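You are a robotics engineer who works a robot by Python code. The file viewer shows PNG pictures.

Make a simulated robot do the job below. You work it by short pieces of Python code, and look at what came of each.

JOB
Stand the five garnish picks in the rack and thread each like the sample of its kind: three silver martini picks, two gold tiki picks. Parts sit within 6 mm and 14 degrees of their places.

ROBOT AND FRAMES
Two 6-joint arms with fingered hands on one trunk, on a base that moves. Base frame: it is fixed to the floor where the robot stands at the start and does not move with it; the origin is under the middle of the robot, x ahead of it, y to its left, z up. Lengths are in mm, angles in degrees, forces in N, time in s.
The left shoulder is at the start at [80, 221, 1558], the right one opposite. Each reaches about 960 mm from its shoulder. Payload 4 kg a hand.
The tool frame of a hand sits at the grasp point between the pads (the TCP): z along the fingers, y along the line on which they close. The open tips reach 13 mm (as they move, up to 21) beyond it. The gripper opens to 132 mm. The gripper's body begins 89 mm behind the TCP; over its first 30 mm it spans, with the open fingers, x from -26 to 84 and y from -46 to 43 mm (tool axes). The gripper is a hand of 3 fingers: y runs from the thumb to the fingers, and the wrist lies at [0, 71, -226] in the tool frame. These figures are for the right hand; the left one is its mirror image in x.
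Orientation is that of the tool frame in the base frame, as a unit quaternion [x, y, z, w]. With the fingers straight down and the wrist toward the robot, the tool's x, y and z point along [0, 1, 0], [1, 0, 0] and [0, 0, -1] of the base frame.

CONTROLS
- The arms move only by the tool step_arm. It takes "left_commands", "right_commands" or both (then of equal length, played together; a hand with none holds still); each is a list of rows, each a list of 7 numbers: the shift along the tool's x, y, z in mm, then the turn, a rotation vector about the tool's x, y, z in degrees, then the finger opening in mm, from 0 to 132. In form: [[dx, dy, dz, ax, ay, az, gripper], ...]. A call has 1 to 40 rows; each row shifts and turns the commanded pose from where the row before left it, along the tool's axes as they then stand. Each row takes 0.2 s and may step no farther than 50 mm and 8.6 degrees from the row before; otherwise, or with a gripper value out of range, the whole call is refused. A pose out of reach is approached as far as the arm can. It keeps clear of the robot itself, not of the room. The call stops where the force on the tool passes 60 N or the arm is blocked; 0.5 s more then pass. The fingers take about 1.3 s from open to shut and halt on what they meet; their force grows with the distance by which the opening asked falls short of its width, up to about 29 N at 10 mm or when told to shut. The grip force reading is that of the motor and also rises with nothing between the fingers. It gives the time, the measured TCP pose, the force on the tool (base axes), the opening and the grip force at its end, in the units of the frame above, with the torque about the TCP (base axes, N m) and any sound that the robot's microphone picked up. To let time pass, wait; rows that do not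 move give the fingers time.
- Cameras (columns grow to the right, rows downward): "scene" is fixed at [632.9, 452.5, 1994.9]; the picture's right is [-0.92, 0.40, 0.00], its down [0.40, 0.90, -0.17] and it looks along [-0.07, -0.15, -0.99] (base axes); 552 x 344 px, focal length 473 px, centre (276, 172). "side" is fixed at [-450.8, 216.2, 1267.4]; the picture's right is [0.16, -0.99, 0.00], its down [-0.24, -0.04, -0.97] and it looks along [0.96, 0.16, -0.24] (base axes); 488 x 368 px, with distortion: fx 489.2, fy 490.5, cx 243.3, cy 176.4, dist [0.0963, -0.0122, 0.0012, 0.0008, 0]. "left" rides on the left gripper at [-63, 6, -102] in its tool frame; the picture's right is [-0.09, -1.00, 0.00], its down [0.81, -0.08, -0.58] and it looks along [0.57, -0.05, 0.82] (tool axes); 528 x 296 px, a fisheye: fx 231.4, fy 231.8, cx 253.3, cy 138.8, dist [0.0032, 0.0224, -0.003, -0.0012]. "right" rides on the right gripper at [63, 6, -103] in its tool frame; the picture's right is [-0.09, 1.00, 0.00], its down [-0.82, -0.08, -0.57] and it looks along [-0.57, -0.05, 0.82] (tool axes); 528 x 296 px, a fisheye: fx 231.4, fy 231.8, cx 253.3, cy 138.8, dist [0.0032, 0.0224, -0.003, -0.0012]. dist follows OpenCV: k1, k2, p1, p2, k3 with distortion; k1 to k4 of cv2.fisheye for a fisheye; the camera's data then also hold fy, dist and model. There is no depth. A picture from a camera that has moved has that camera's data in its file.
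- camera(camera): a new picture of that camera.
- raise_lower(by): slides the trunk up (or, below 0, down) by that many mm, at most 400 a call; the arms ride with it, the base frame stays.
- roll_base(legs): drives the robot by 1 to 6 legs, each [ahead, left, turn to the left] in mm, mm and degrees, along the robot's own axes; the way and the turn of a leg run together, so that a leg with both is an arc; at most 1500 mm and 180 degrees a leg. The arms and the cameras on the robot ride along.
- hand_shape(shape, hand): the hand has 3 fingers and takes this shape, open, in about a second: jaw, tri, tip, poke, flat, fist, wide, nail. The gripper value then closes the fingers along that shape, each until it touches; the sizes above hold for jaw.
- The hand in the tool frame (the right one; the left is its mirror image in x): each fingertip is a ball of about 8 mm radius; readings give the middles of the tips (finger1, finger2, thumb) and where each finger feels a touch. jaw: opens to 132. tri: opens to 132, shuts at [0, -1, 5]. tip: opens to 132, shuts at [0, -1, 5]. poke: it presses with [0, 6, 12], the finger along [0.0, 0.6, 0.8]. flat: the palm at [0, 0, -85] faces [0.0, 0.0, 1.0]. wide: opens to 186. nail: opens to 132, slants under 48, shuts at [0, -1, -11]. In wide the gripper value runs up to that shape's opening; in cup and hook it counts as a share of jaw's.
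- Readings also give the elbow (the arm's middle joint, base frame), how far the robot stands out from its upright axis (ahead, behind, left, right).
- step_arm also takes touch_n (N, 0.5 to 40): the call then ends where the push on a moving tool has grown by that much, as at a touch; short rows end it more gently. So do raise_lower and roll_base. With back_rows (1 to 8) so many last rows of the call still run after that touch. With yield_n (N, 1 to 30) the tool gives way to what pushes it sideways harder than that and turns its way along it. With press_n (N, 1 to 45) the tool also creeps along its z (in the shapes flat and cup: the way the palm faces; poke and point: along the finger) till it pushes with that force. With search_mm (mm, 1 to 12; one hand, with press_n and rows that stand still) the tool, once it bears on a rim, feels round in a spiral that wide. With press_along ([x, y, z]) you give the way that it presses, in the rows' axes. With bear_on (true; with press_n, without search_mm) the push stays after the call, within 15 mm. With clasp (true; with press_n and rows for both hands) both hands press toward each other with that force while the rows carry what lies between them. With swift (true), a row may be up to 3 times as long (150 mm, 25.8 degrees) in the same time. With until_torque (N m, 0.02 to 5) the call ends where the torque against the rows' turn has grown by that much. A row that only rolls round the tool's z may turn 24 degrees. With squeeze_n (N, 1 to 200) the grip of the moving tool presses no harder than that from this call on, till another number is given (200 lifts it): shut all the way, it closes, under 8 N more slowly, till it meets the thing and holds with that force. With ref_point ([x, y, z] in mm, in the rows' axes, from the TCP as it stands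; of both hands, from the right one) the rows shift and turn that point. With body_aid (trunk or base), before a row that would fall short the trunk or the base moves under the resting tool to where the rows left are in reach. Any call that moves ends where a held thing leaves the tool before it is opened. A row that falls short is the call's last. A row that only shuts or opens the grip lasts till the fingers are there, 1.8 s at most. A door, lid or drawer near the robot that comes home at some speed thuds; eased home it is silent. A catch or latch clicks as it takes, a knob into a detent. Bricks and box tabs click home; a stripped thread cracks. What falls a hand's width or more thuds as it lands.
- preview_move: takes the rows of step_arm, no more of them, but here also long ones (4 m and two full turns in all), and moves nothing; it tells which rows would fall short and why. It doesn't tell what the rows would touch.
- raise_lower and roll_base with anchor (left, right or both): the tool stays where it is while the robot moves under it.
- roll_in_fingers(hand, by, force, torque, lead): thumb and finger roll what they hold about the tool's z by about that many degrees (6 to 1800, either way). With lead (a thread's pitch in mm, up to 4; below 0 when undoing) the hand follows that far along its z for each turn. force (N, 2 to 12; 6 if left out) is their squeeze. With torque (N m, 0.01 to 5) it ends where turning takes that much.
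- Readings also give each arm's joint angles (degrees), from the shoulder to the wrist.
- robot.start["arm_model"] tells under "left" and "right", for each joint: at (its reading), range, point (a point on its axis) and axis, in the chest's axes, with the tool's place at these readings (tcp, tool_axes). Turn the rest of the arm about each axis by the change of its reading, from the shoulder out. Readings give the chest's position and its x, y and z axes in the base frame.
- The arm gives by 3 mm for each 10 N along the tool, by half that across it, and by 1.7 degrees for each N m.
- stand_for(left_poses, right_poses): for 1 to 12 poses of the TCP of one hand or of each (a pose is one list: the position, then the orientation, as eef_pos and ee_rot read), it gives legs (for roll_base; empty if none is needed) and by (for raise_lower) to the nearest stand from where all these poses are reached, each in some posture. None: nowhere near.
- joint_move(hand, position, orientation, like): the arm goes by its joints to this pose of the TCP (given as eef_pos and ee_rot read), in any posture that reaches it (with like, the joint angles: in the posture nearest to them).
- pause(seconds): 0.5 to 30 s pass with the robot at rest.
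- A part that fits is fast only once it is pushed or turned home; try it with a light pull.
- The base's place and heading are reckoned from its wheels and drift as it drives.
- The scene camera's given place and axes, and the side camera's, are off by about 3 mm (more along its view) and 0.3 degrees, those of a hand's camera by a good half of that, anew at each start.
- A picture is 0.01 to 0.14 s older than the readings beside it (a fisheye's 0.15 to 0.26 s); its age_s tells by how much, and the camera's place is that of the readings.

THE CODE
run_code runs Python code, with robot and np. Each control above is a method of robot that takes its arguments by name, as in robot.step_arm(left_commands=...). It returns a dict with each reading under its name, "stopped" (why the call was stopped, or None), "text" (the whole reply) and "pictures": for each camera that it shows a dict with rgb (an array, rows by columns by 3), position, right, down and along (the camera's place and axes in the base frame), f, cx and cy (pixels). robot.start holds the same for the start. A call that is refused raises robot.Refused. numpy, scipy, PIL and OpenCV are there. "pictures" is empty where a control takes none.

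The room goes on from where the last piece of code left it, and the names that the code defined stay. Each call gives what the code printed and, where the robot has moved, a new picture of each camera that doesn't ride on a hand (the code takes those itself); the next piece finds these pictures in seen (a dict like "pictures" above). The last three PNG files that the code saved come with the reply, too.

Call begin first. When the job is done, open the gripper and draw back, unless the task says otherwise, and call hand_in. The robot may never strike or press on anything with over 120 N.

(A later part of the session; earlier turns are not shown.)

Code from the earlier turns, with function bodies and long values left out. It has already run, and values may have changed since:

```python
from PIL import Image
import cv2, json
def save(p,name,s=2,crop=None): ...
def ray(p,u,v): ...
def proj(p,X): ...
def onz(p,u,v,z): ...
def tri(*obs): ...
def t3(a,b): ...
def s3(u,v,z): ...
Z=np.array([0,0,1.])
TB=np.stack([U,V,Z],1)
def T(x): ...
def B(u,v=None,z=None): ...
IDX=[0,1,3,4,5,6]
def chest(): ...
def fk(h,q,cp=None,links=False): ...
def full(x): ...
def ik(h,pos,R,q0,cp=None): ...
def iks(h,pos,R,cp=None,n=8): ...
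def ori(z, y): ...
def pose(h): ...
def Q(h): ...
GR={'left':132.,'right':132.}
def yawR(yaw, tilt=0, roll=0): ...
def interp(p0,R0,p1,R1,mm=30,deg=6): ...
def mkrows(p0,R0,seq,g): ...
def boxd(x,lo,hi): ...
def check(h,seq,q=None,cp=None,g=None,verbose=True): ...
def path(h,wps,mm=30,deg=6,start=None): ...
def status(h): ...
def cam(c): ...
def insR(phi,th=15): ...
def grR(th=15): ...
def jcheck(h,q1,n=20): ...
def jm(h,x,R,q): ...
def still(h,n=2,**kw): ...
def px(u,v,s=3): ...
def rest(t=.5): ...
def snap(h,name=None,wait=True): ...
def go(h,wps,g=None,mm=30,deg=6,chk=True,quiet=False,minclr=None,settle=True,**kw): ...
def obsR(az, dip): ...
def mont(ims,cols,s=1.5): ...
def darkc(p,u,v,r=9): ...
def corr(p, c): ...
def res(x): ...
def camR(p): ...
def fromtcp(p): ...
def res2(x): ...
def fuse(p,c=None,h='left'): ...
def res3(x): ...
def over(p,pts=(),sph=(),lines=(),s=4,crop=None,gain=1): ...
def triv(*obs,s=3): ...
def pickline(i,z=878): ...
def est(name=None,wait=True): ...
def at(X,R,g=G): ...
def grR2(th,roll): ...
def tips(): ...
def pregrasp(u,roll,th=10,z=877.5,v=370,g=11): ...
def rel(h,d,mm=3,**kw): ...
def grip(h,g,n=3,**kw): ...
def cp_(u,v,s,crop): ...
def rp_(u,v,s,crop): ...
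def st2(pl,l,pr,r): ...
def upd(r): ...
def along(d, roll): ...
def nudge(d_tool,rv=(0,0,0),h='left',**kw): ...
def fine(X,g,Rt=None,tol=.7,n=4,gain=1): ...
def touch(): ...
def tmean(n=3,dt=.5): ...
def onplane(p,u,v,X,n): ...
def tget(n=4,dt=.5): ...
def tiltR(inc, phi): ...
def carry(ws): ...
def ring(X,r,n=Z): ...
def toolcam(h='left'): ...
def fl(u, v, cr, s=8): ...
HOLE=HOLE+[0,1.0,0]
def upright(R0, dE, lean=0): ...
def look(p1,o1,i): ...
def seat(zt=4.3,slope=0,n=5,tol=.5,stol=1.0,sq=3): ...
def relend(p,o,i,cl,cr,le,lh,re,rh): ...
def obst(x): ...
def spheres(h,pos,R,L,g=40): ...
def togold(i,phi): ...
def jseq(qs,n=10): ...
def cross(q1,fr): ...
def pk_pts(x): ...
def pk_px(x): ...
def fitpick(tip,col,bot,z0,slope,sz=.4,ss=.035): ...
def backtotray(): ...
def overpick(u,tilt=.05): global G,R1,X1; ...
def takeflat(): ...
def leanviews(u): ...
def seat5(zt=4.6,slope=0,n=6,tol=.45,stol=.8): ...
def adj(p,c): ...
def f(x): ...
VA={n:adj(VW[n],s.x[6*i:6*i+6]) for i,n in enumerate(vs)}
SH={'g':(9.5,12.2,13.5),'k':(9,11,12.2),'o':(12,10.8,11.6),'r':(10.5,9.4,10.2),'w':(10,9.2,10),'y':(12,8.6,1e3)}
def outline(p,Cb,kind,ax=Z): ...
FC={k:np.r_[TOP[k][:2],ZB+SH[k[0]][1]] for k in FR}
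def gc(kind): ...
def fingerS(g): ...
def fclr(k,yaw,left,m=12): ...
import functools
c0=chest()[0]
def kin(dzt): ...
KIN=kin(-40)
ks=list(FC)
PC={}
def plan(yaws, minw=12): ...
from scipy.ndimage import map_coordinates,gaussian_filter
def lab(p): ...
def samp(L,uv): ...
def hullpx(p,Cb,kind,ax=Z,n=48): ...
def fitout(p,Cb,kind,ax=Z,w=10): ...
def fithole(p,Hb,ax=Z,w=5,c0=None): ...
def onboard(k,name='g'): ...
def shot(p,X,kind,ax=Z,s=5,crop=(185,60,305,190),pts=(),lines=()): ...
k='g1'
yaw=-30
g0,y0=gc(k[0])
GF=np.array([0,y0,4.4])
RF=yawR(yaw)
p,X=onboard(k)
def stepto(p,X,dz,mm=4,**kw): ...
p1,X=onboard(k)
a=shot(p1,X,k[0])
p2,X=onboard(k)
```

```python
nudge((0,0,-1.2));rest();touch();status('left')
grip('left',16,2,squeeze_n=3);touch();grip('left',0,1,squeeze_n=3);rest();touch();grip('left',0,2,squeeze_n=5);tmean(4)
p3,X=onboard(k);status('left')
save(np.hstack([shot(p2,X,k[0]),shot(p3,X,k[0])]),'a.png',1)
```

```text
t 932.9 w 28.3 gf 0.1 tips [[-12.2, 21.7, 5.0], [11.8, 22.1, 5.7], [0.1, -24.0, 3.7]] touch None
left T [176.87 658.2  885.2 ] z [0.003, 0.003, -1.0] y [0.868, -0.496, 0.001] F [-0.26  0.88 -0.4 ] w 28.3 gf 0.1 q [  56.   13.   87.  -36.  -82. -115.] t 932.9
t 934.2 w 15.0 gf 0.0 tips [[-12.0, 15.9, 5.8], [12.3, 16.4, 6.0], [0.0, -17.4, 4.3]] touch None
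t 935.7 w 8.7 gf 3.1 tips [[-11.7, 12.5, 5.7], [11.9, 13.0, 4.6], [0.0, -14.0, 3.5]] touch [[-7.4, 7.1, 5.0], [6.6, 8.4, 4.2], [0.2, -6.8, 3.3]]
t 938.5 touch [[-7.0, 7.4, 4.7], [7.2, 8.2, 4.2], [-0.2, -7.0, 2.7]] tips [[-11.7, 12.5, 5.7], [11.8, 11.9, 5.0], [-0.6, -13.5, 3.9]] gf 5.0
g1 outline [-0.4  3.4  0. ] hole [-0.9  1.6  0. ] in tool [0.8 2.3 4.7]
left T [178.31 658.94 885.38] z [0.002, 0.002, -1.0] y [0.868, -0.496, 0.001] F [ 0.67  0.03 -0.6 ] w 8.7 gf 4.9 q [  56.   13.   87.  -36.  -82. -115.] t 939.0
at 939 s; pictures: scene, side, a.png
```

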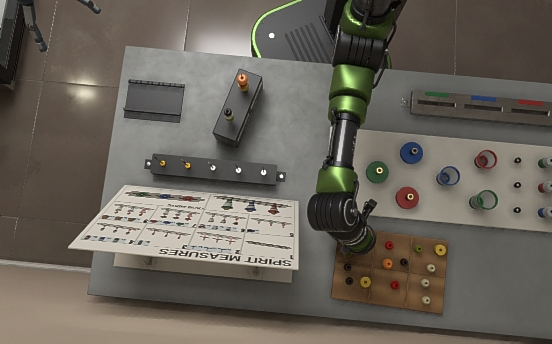

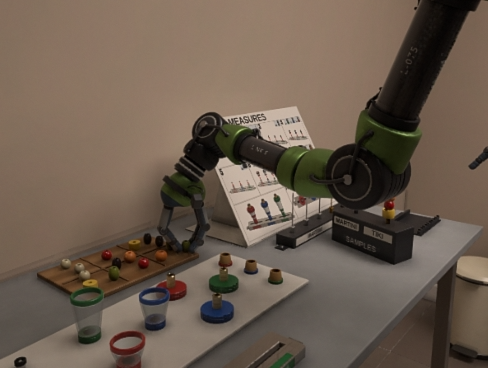

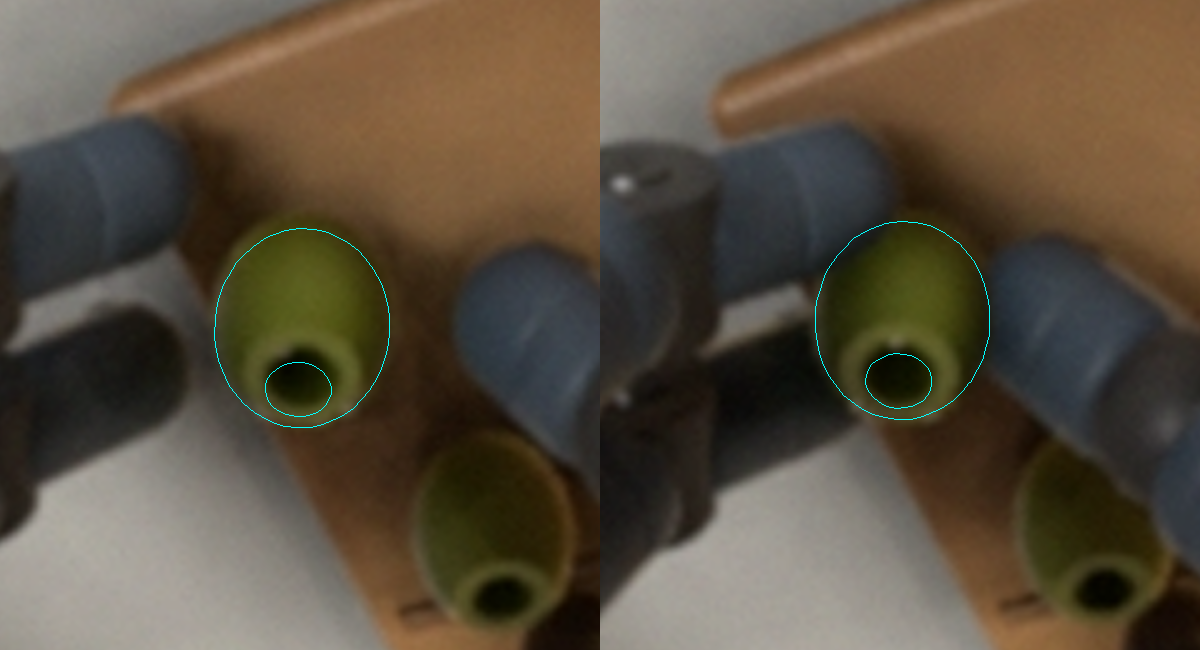

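```python
SH={'g':(9.5,12.2,16),'k':(9,11,14.3),'o':(12,10.8,13),'r':(10.5,9.4,11.5),'w':(10,9.2,11.3),'y':(12,8.6,1e3)}
def inhand(kind,name='g',z0=4.5):
    p=est(name);t,R=p['tcp'];h=SH[kind][1];C=t+R@[0,1.9,z0];ax=-R[:,2]
    c=fitout(p,C,kind,ax,w=5);C=onplane(p,*c,t,R[:,0]);hh=fithole(p,C+h*ax,ax)
    o,d=ray(p,*hh);b=(C-o)@d;q=o+d*(b-np.sqrt(max(h*h-(np.sum((C-o)**2)-b*b),0)));ax=(q-C)/np.linalg.norm(q-C)
    Ct,at_=R.T@(C-t),R.T@ax;print('centre',Ct.round(1),'tilt x,y',np.degrees(at_[:2]).round(1))
    return p,Ct,at_
rel('left',(0,0,10),mm=2);tmean(3);rel('left',(0,0,30),mm=6);tmean(4)
p4,Ct,At=inhand('g');t,R=p4['tcp']
save(np.hstack([shot(p4,t+R@Ct,'g',R@At,s=8,crop=(205,80,285,170)),over(p4,s=8,crop=(205,80,285,170),gain=1.7)]),'a.png',1)
L=[l for j in FC for l in outline(VA['b2'],B(FC[j]),j[0])]
save(over(VA['b2'],lines=L,s=5,crop=(150,0,430,220),gain=1.6),'b.png',1)
```

```text
t 942.3 touch [[-7.1, 7.0, 5.2], [7.0, 7.9, 3.9], [-0.4, -6.6, 3.0]] tips [[-11.7, 12.5, 5.7], [11.8, 11.9, 5.0], [-0.6, -13.5, 3.9]] gf 5.3
t 946.4 touch [[-7.0, 7.2, 5.1], [7.0, 8.0, 4.0], [0.3, -6.8, 3.1]] tips [[-11.7, 12.5, 5.7], [11.8, 11.9, 5.0], [0.2, -12.4, 4.1]] gf 4.4
centre [  -0.  -393.2  322.8] tilt x,y [56.4 10.1]
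at 947 s; pictures: scene, side, a.png, b.png
```

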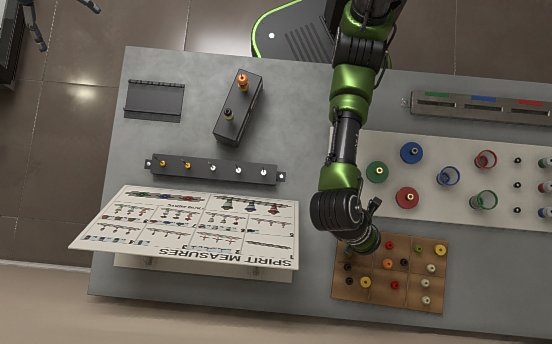

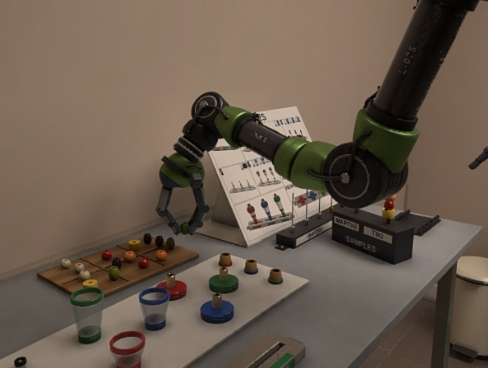

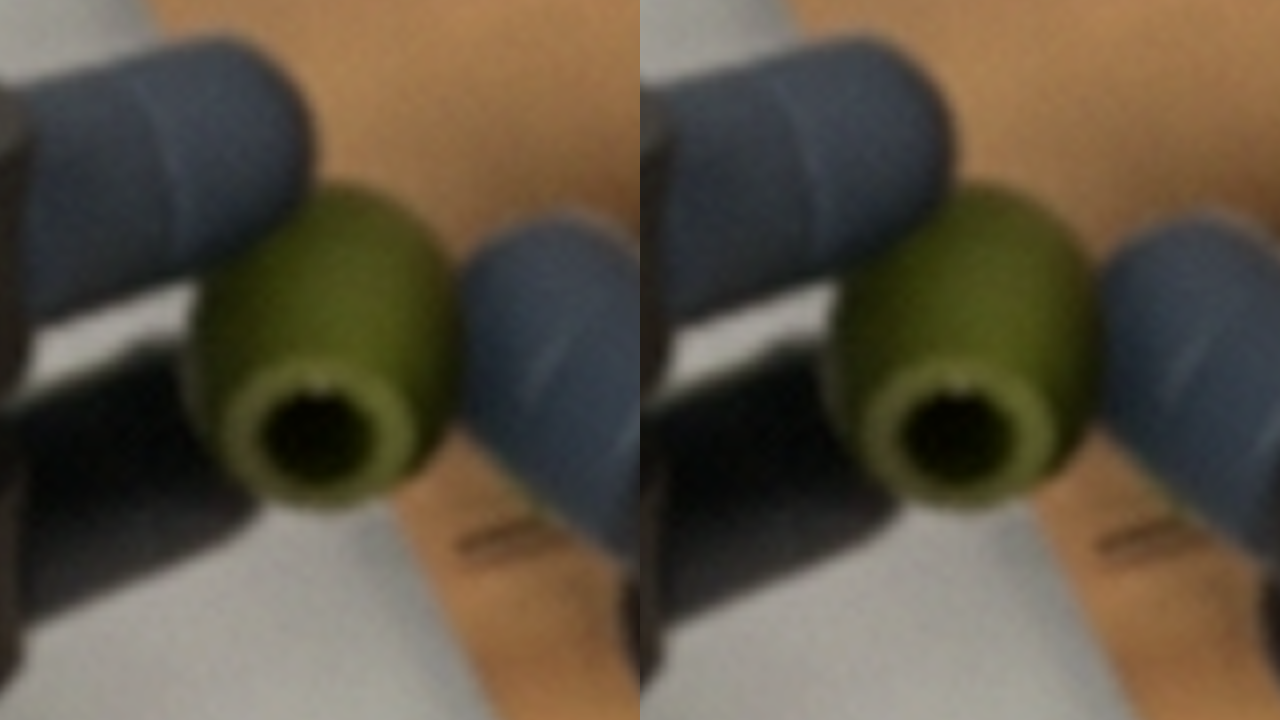

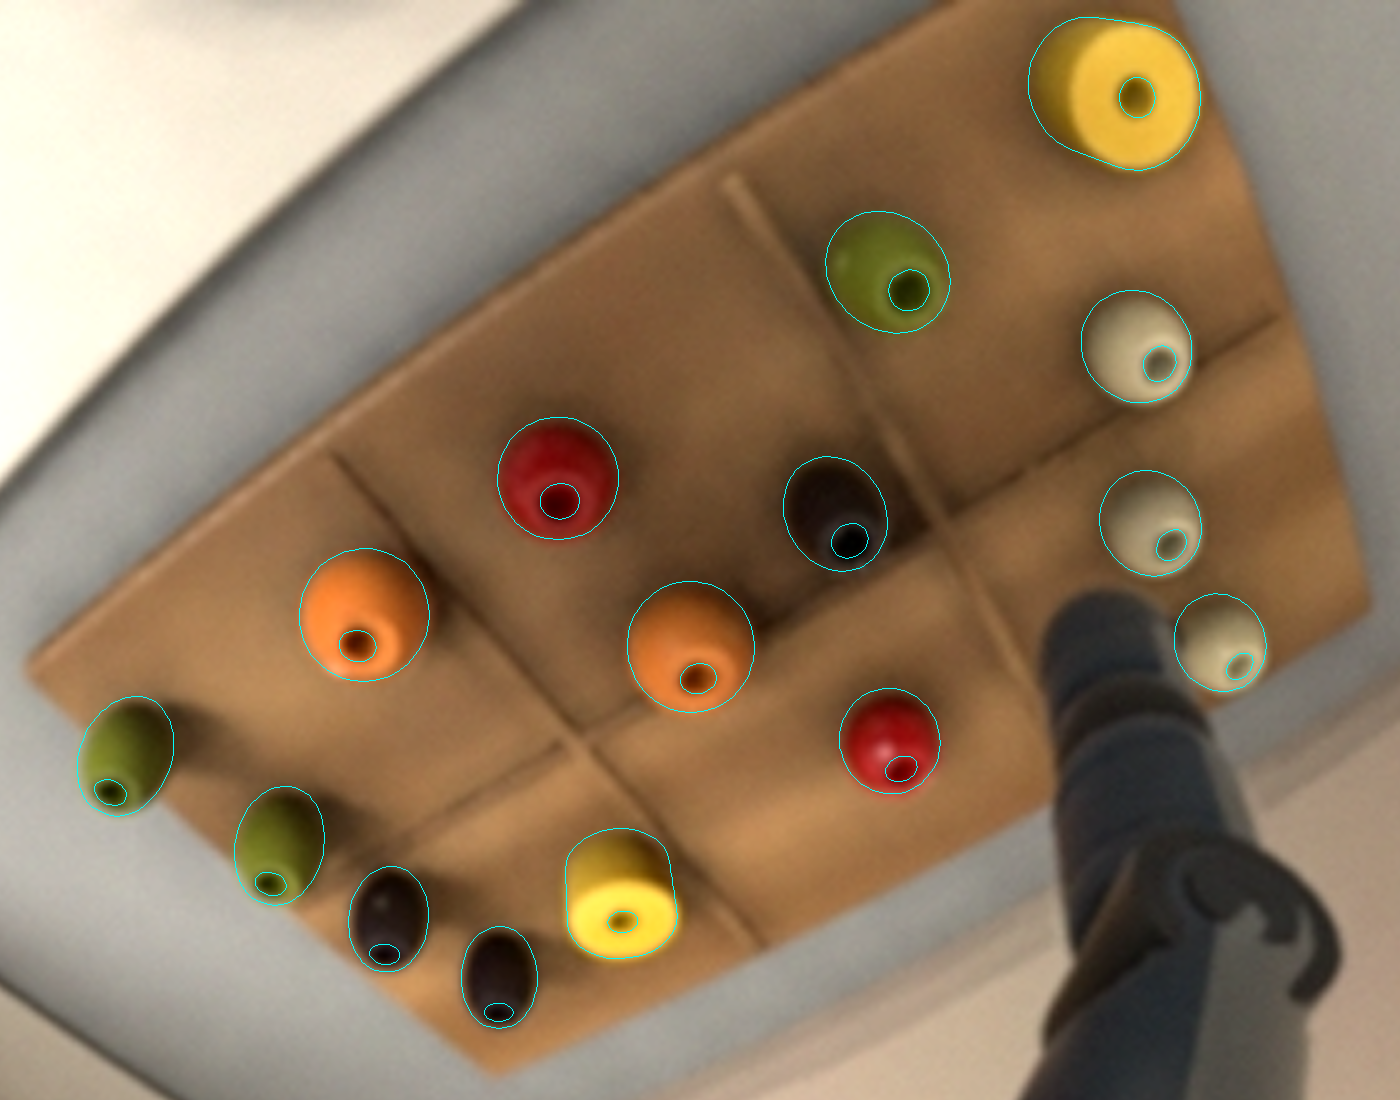

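```python
def inhand(kind,name='g',z0=4.5,p=None):
    p=est(name) if p is None else p;t,R=p['tcp'];h=SH[kind][1];C=t+R@[0,1.9,z0];ax=-R[:,2]
    c=fitout(p,C,kind,ax,w=5);o,d=ray(p,*c);C=o+d*((t-o)@R[:,0])/(d@R[:,0]);hh=fithole(p,C+h*ax,ax)
    o,d=ray(p,*hh);b=(C-o)@d;q=o+d*(b-np.sqrt(max(h*h-(np.sum((C-o)**2)-b*b),0)));ax=(q-C)/np.linalg.norm(q-C)
    Ct,at_=R.T@(C-t),R.T@ax;print('centre',Ct.round(1),'tilt x,y',np.degrees(at_[:2]).round(1))
    return p,Ct,at_
_,Ct,At=inhand('g',p=p4);t,R=p4['tcp']
save(np.hstack([shot(p4,t+R@Ct,'g',R@At,s=8,crop=(205,80,285,170)),over(p4,s=8,crop=(205,80,285,170),gain=1.7)]),'a.png',1)
def body(h,q,g):
    p,R,L=fk(h,q,None,True);return spheres(h,p,R,L,g)
def lr(qL,qR,gL=20,gR=132):
    a,ra=body('left',qL,gL);b,rb=body('right',qR,gR);return (np.linalg.norm(a[:,None]-b[None],axis=2)-ra[:,None]-rb[None]).min()
R90=yawR(-90);QH={}
for i in range(5):
    seq=path('left',[(HOLE[i]+[0,0,130],R90),(HOLE[i]+[0,0,28],R90)],start=(B(HOLE[i]+[0,0,150]),R90))
    q0=full([25-5*i,5,100,-25,-85,-145+5*i]);QH[i]=[ik('left',*s,q0)[0] for s in seq];check('left',seq,q=q0,g=28)
for X,az,dip in[((585,350,1030),146,60),((570,370,1030),125,60),((560,380,1040),125,55),((600,390,1010),120,55),((620,390,1000),110,55),((660,390,990),105,55),((700,390,990),115,55)]:
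    R=obsR(az,dip);e,best,q=check('right',path('right',[((760,260,1050),obsR(135,58)),(X,R)]),verbose=False)
    cam=np.array(X)+TB.T@R@[63,6,-103]
    print(X,az,dip,'e %.1f'%e,{k:int(v) for k,v in best.items() if v<60},q[IDX].round(0),'cam',cam.round(0),'lr',[int(min(lr(a,q) for a in QH[i])) for i in range(5)])
```

```text
centre [-0.   2.2  4.9] tilt x,y [0.4 1.1]
ikerr 0.0 {'table': 37, 'wall': 256, 'sign': 37, 'box': 49, 'smp': 68, 'mat': 140, 'picks': 8, 'tray': 210, 'rack': 13} 
 qend [  29.   -3.  110.  -21.  -73. -148.] min [  29.   -3.  110.  -21.  -90. -154.] max [  29.    3.  122.  -20.  -73. -148.] maxstep 4.0
ikerr 0.0 {'table': 37, 'wall': 256, 'sign': 37, 'box': 15, 'smp': 40, 'mat': 193, 'picks': 8, 'tray': 155, 'rack': 13} 
 qend [  22.    2.  105.  -25.  -75. -141.] min [  22.    2.  105.  -25.  -91. -148.] max [  22.    8.  116.  -24.  -75. -141.] maxstep 4.0
ikerr 0.0 {'table': 37, 'wall': 255, 'sign': 37, 'box': 24, 'smp': 42, 'mat': 204, 'picks': 8, 'tray': 104, 'rack': 13} 
 qend [  16.    9.   97.  -28.  -77. -135.] min [  16.    9.   97.  -28.  -91. -143.] max [  16.   13.  109.  -27.  -77. -135.] maxstep 4.0
ikerr 0.0 {'table': 37, 'wall': 255, 'sign': 36, 'box': 49, 'smp': 48, 'mat': 212, 'picks': 8, 'tray': 69, 'rack': 13} 
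 qend [  11.   15.   88.  -31.  -77. -130.] min [  11.   15.   88.  -31.  -91. -138.] max [  11.   19.  100.  -30.  -77. -130.] maxstep 3.0
ikerr 0.0 {'table': 37, 'wall': 255, 'sign': 36, 'box': 100, 'smp': 52, 'mat': 235, 'picks': 8, 'tray': 64, 'rack': 13} 
 qend [   6.   23.   77.  -33.  -76. -124.] min [   6.   23.   77.  -33.  -90. -132.] max [   6.   26.   89.  -32.  -76. -124.] maxstep 4.0
(585, 350, 1030) 146 60 e 0.0 {} [ -34.   24.   90. -161.   69.   19.] cam [ 670.  286. 1088.] lr [178, 141, 103, 57, 27]
(570, 370, 1030) 125 60 e 45.5 {'smp': 41} [ -35.   22.   90. -164.   63.   34.] cam [ 626.  280. 1088.] lr [152, 114, 85, 61, 37]
(560, 380, 1040) 125 55 e 37.4 {'smp': 36} [ -36.   22.   91. -164.   61.   38.] cam [ 619.  286. 1088.] lr [133, 94, 66, 46, 23]
(600, 390, 1010) 120 55 e 40.4 {'smp': 59} [ -33.   23.   83. -164.   54.   38.] cam [ 650.  291. 1058.] lr [166, 128, 96, 72, 33]
(620, 390, 1000) 110 55 e 60.2 {} [ -31.   23.   80. -164.   51.   42.] cam [ 652.  284. 1048.] lr [183, 143, 113, 87, 56]
(660, 390, 990) 105 55 e 63.9 {} [ -28.   25.   75. -164.   48.   43.] cam [ 683.  282. 1038.] lr [215, 170, 128, 103, 88]
(700, 390, 990) 115 55 e 31.5 {} [ -26.   29.   70. -164.   48.   35.] cam [ 741.  287. 1038.] lr [243, 196, 151, 115, 101]
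at 947 s; pictures: a.png
```

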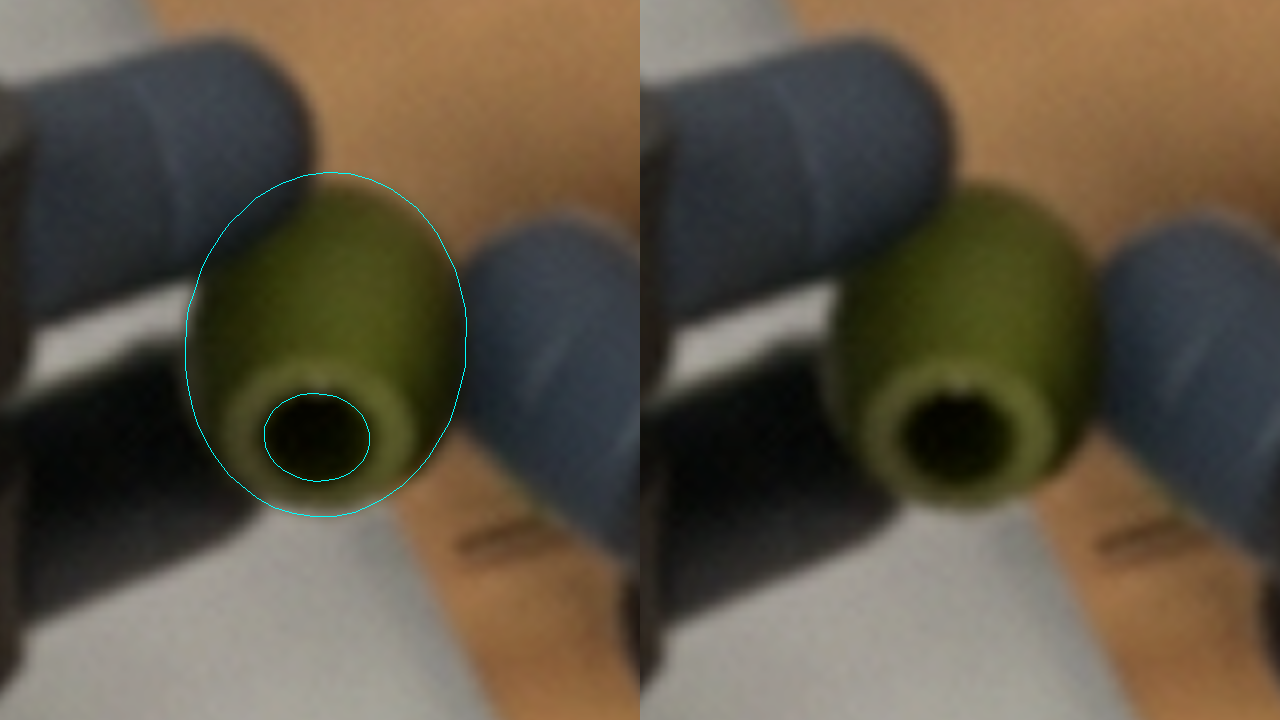

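```python
SH['g']=(9.4,12.2,14.8);SH['k']=(9,11,13.3)
TIPZ=976.0;TIP=[np.r_[HOLE[i][:2],TIPZ] for i in range(5)]
def bott(): return Ct-SH[k[0]][1]*At
def views(i,name='a.png'):
    p=est('g');o=snap('right','o');t,R=p['tcp'];Bt=t+R@bott()
    c=proj(p,B(TIP[i]));cl=(int(c[0])-35,int(c[1])-45,int(c[0])+35,int(c[1])+45)
    c=proj(o,B(TIP[i]+[0,0,5]));cr=(int(c[0])-22,int(c[1])-28,int(c[0])+22,int(c[1])+28)
    L=[[B(TIP[i]),B(TIP[i]-[0,0,78])]]
    A=over(p,s=10,crop=cl,gain=1.8,pts=[B(TIP[i]),Bt]);Bb=over(o,s=16,crop=cr,gain=1.6)[::-1,::-1]
    save(np.hstack([A[:896],Bb]),name,1);print('bottom-tip (model)',T(Bt)-TIP[i]);return p,o,cl,cr
i=0;RK=yawR(-70)
go('left',[((185,650,1000),yawR(-35)),((290,560,1028),yawR(-58)),(at(TIP[i]+[0,0,32],RK,bott()),RK)],minclr=10,mm=25,deg=4)
go('right',[((760,260,1050),obsR(135,58)),((580,350,1030),obsR(146,60))],minclr=10)
go('left',[(at(TIP[i]+[0,0,14],RK,bott()),RK)],mm=5,quiet=True);tmean(2)
_,Ct,At=inhand('g');p,o,cl,cr=views(i);save(np.vstack([p['rgb'],o['rgb'][::-1,::-1]]),'b.png',2)
```

```text
left T [ 380.31  527.36 1025.9 ] z [-0.001, 0.002, -1.0] y [0.338, -0.941, -0.002] F [-0.77  0.15  0.  ] w 8.7 gf 4.9 q [  27.    5.  122.  -32.  -99. -139.] t 950.8
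right T [ 578.06  350.77 1030.  ] z [-0.413, 0.278, -0.867] y [-0.56, -0.828, 0.001] F [-0.21 -0.23  0.  ] w 132.0 gf 0.1 q [ -35.   23.   92. -162.   70.   20.] t 954.3
t 956.9 touch [[-7.0, 6.8, 4.6], [6.8, 8.0, 3.3], [0.1, -7.1, 3.0]] tips [[-12.2, 12.4, 4.4], [11.8, 11.9, 5.0], [0.2, -12.4, 4.1]] gf 4.8
centre [-0.   2.4  3.8] tilt x,y [-2.7  0.9]
bottom-tip (model) [ 3.88  0.12 16.63]
at 958 s; pictures: scene, side, a.png, b.png
```

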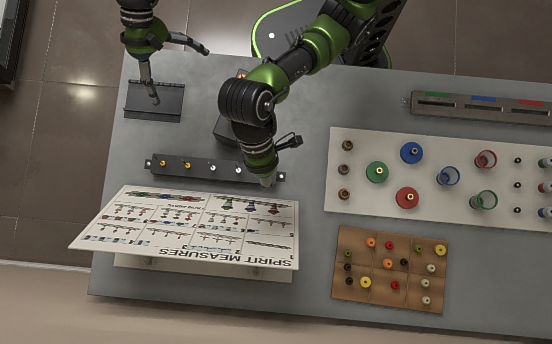

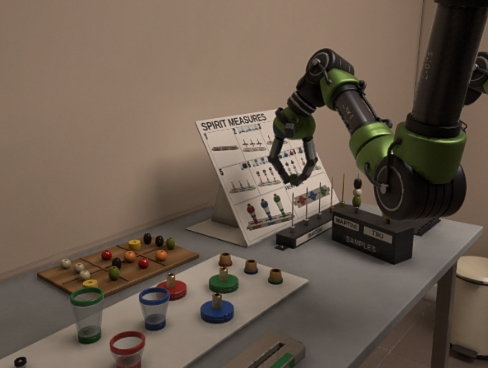

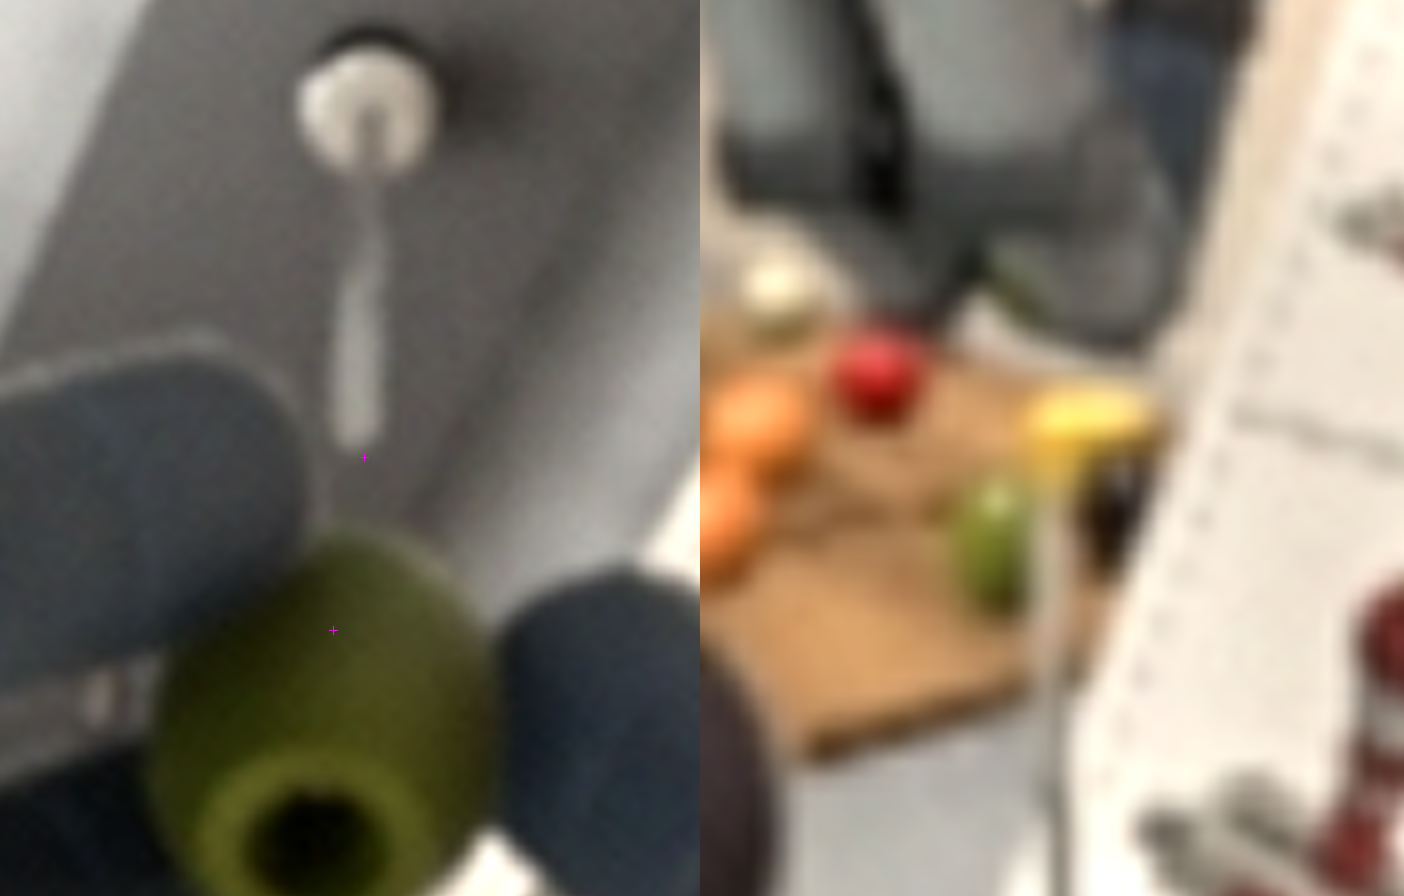

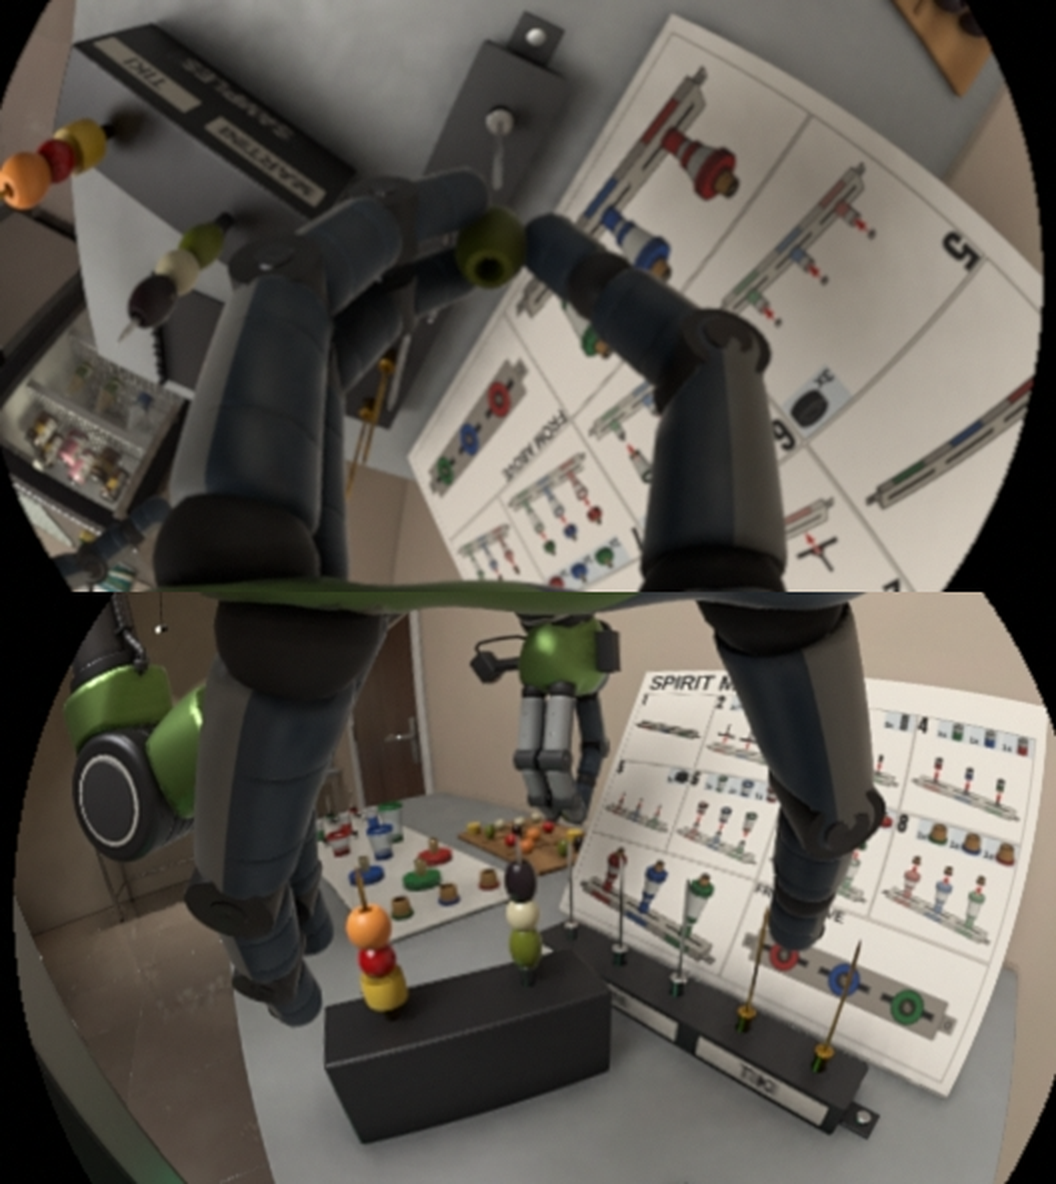

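```python
_,Ct,At=inhand('g',p=p4)
def tiperr(p,cl,uv,s=10):
    Xt=onz(p,*cp_(*uv,s,cl),TIPZ);t,R=p['tcp'];e=Xt-(t+R@bott());print('tip-model',(T(Xt)-TIP[i]).round(1),'tip-bottom',T(e).round(1));return e
def lview(name='a.png',s=10):
    p=est('g');t,R=p['tcp'];Bt=t+R@bott();Xa=np.r_[Bt[:2],TIPZ]
    cl=(208,45,292,155)
    save(over(p,s=s,crop=cl,gain=1.9,pts=[Xa,np.r_[Bt[:2],897.5]]),name,1);print('bottom-tip (model)',(T(Bt)-TIP[i]).round(1));return p,cl
e=tiperr(p,cl,(355,452));R=p['tcp'][1]
nudge(R.T@np.r_[e[:2],0]);rest();p,cl=lview()
```

```text
centre [0.  2.1 4.1] tilt x,y [-2.3  1.8]
tip-model [-0.  -0.7  0. ] tip-bottom [ -3.7  -1.2 -16.4]
bottom-tip (model) [ 0.7 -0.8 16.7]
at 960 s; pictures: scene, side, a.png
```

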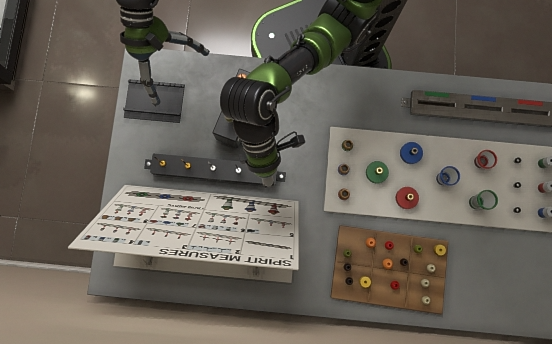

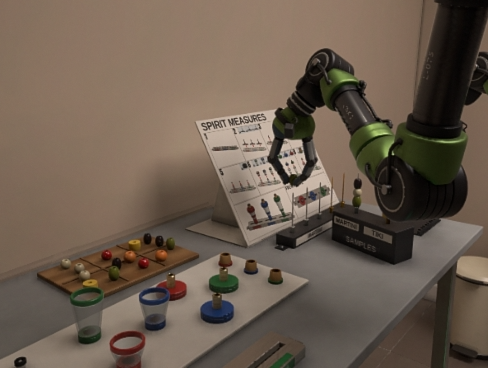

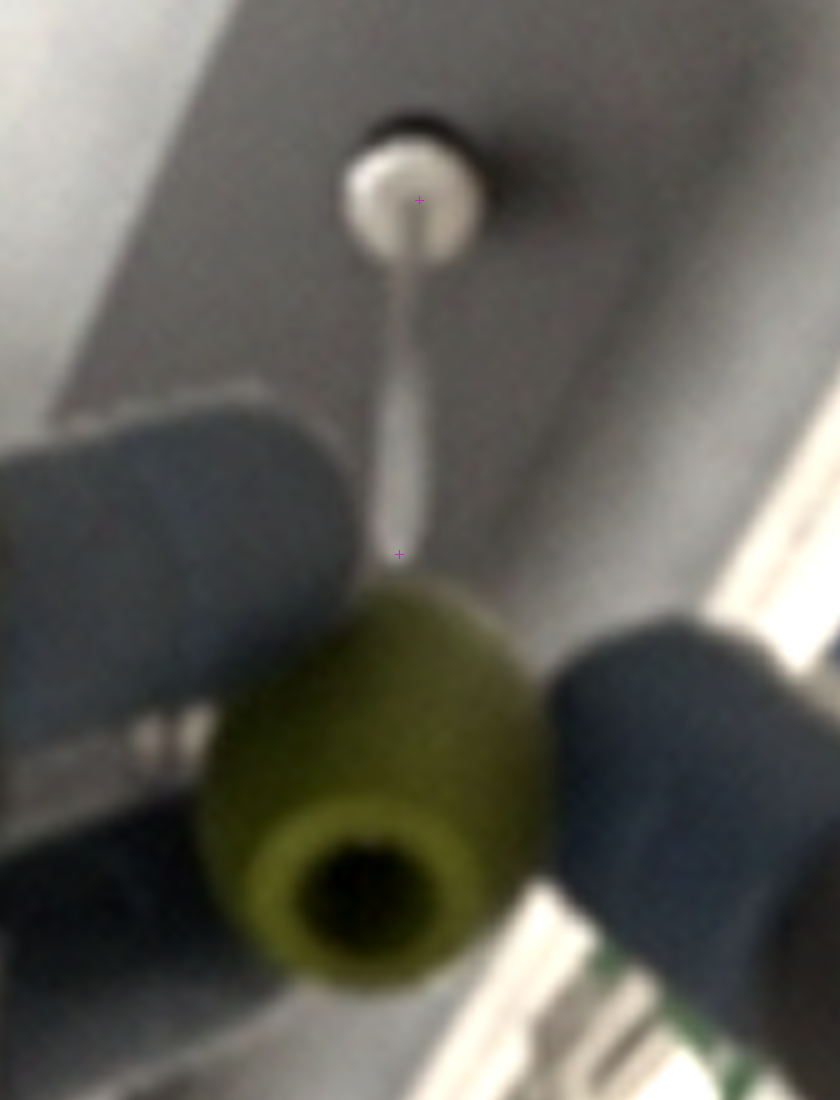

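```python
def down(dz,mm=2,dxy=(0,0),**kw):
    R=pose('left')[1];n=max(1,int(np.ceil(abs(dz)/mm)));rows=[]
    for j in range(n):
        d=R.T@np.array([0,0,-dz/n])+(np.r_[dxy,0] if j==0 else 0);rows.append([*map(float,d),0,0,0,GR['left']])
    for j in range(0,n,40):
        r=upd(robot.step_arm(left_commands=rows[j:j+40],**kw))
        if r['stopped']: print('STOPPED',r['stopped']);break
    return r
down(13,3,(0.7,0.2),touch_n=2);p,cl=lview();o=snap('right','o');c=proj(o,B(TIP[i]+[0,0,5]));cr=(int(c[0])-22,int(c[1])-28,int(c[0])+22,int(c[1])+28);save(over(o,s=14,crop=cr,gain=1.6)[::-1,::-1],'b.png',1)
```

```text
bottom-tip (model) [ 1.4 -2.3  3.8]
at 963 s; pictures: scene, side, a.png, b.png
```

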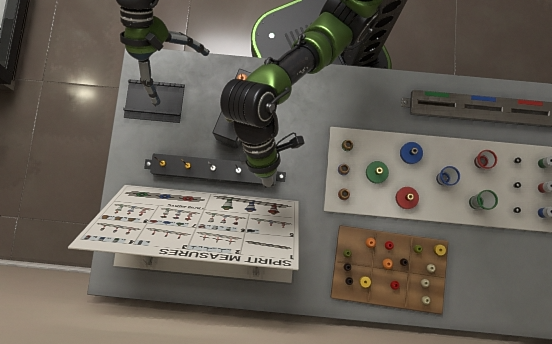

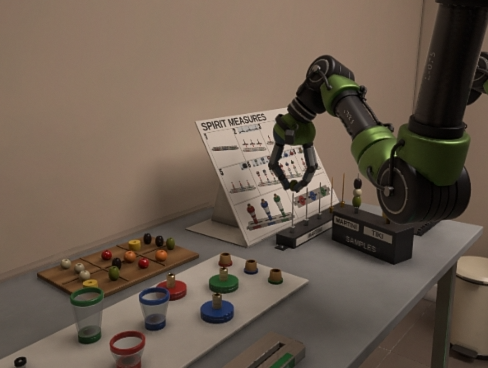

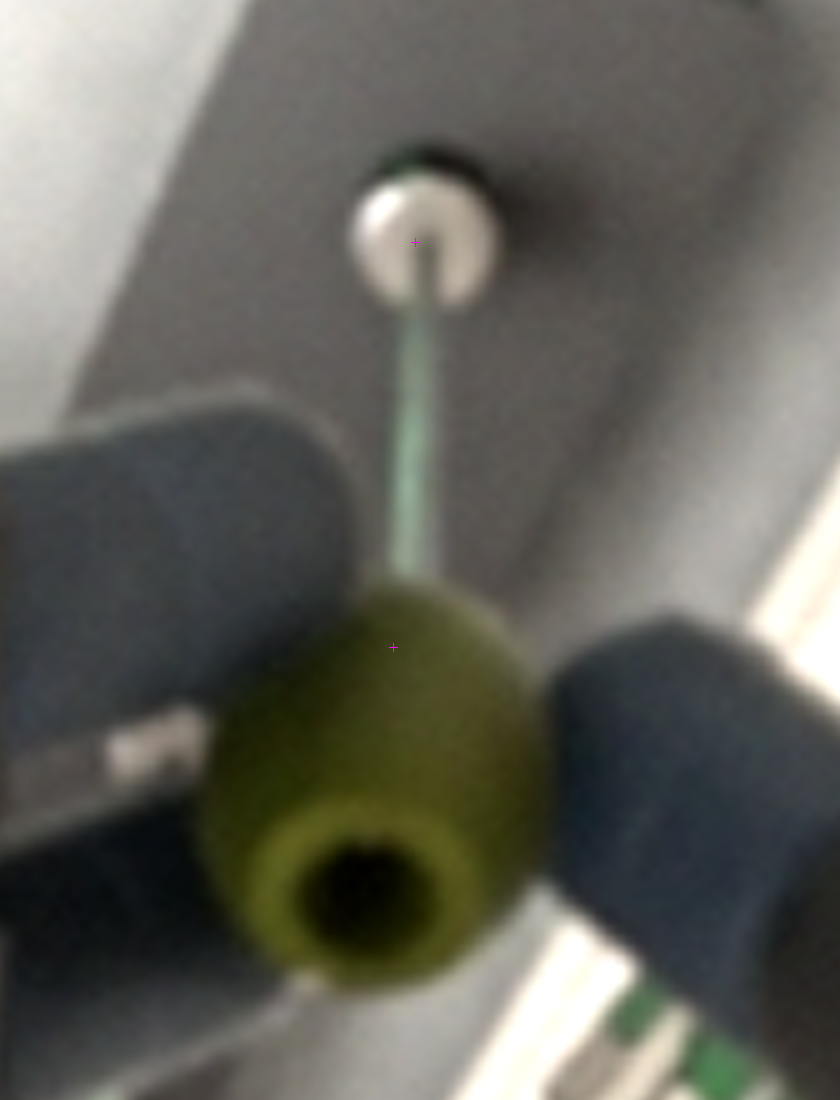

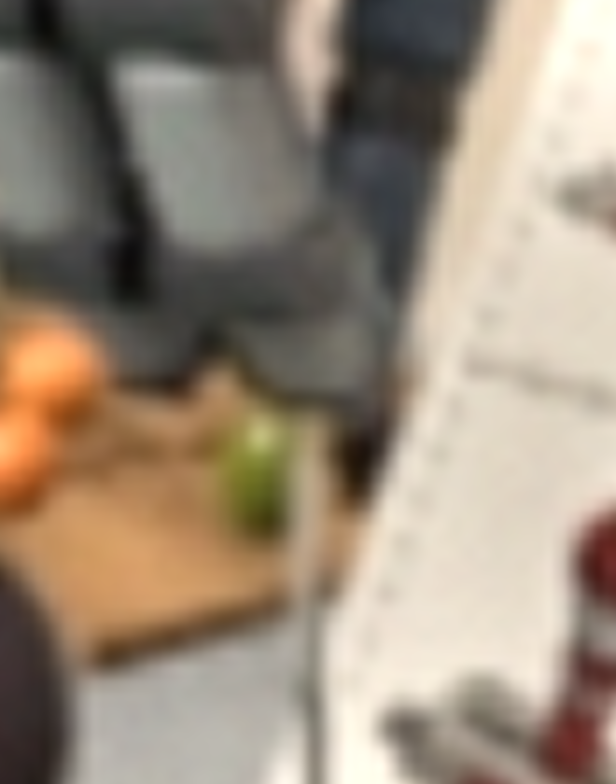

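```python
nudge((0.2,-1.1,0));rest();pa,cl=lview('b.png');down(14,1.5,touch_n=1.5);p,cl=lview();tmean(2);status('left')
save(np.hstack([np.array(Image.open('b.png')),np.array(Image.open('a.png'))]),'a.png',.8)
import os;os.remove('b.png')
```

```text
bottom-tip (model) [0.8 0.3 3.9]
bottom-tip (model) [  0.8  -0.6 -10.5]
t 968.2 touch [[-6.6, 7.0, 4.9], [7.0, 8.0, 4.3], [-0.0, -6.8, 3.0]] tips [[-12.2, 12.4, 4.4], [11.8, 11.9, 5.0], [0.2, -12.4, 4.1]] gf 4.8
left T [380.88 526.54 980.8 ] z [0.0, 0.0, -1.0] y [0.347, -0.938, 0.0] F [ 0.83 -0.68  0.  ] w 8.7 gf 4.8 q [  26.    2.  117.  -32.  -93. -134.] t 968.2
at 968 s; pictures: scene, side, a.png
```

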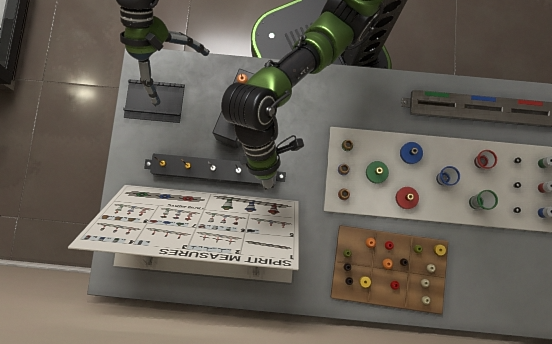

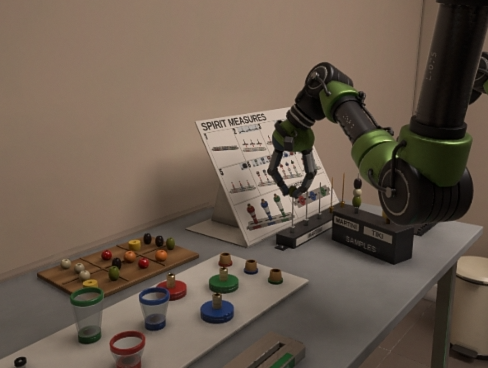

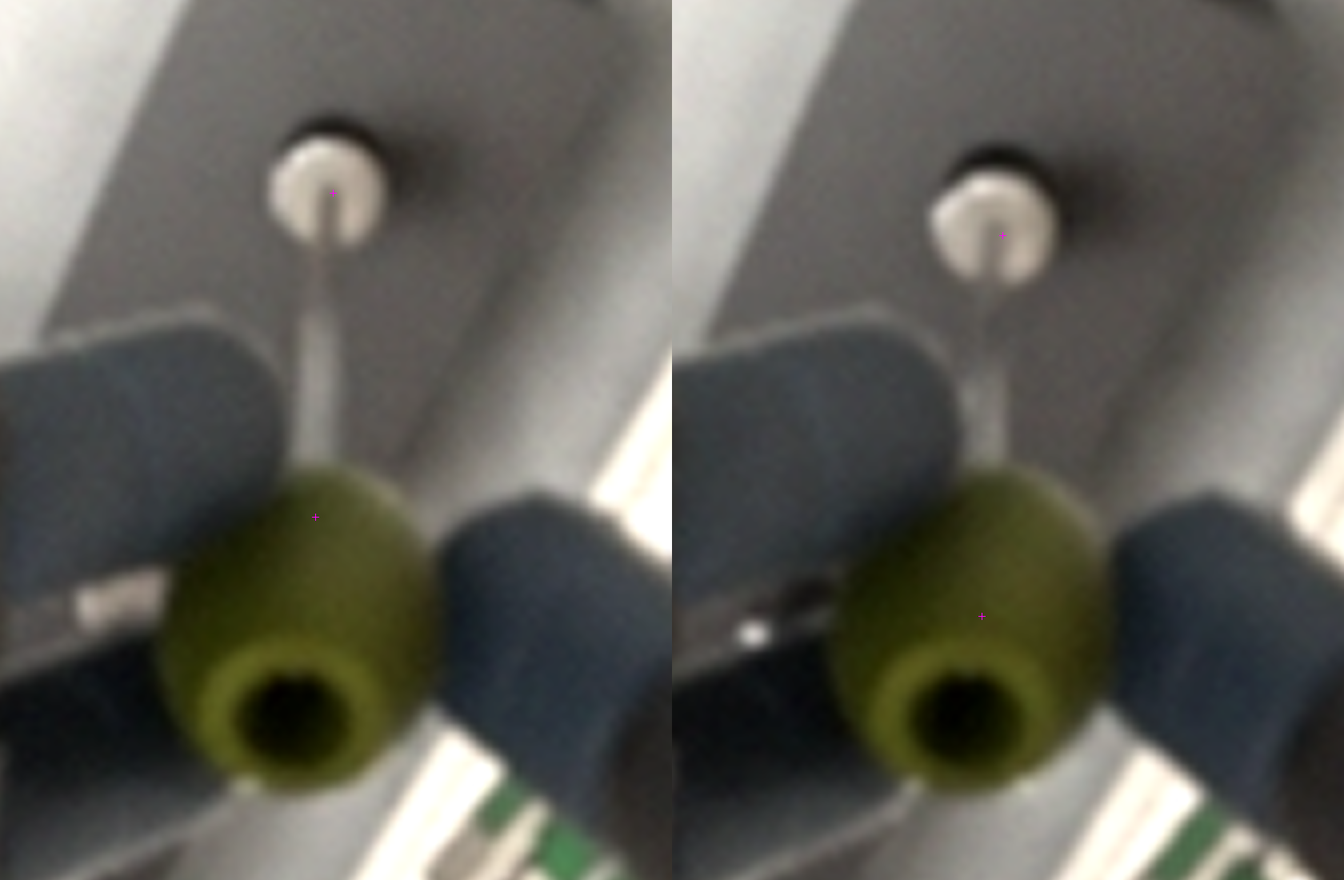

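```python
r=down(24,3,touch_n=2);pa=est('g');print(T(pa['tcp'][0]))
if not r['stopped']:
    r=down(40,4,touch_n=2)
p=est('g');t,R=p['tcp'];print('bottom',T(t+R@bott()));status('left');tmean(2)
save(np.hstack([over(q,s=6,crop=(190,60,310,220),gain=1.9) for q in(pa,p)]),'a.png',1)
```

```text
[381.45 527.91 957.57]
bottom [383.8  526.82 901.84]
left T [382.74 528.27 918.07] z [-0.0, -0.0, -1.0] y [0.348, -0.938, 0.0] F [-0.77  0.15  0.2 ] w 8.7 gf 3.5 q [  26.   -1.  109.  -32.  -84. -129.] t 973.8
t 974.8 touch [[-7.2, 7.5, 5.4], [6.4, 8.1, 4.0], [-0.2, -5.8, 3.2]] tips [[-11.5, 12.1, 6.2], [11.9, 12.8, 4.4], [0.9, -14.1, 3.9]] gf 3.7
at 975 s; pictures: scene, side, a.png
```

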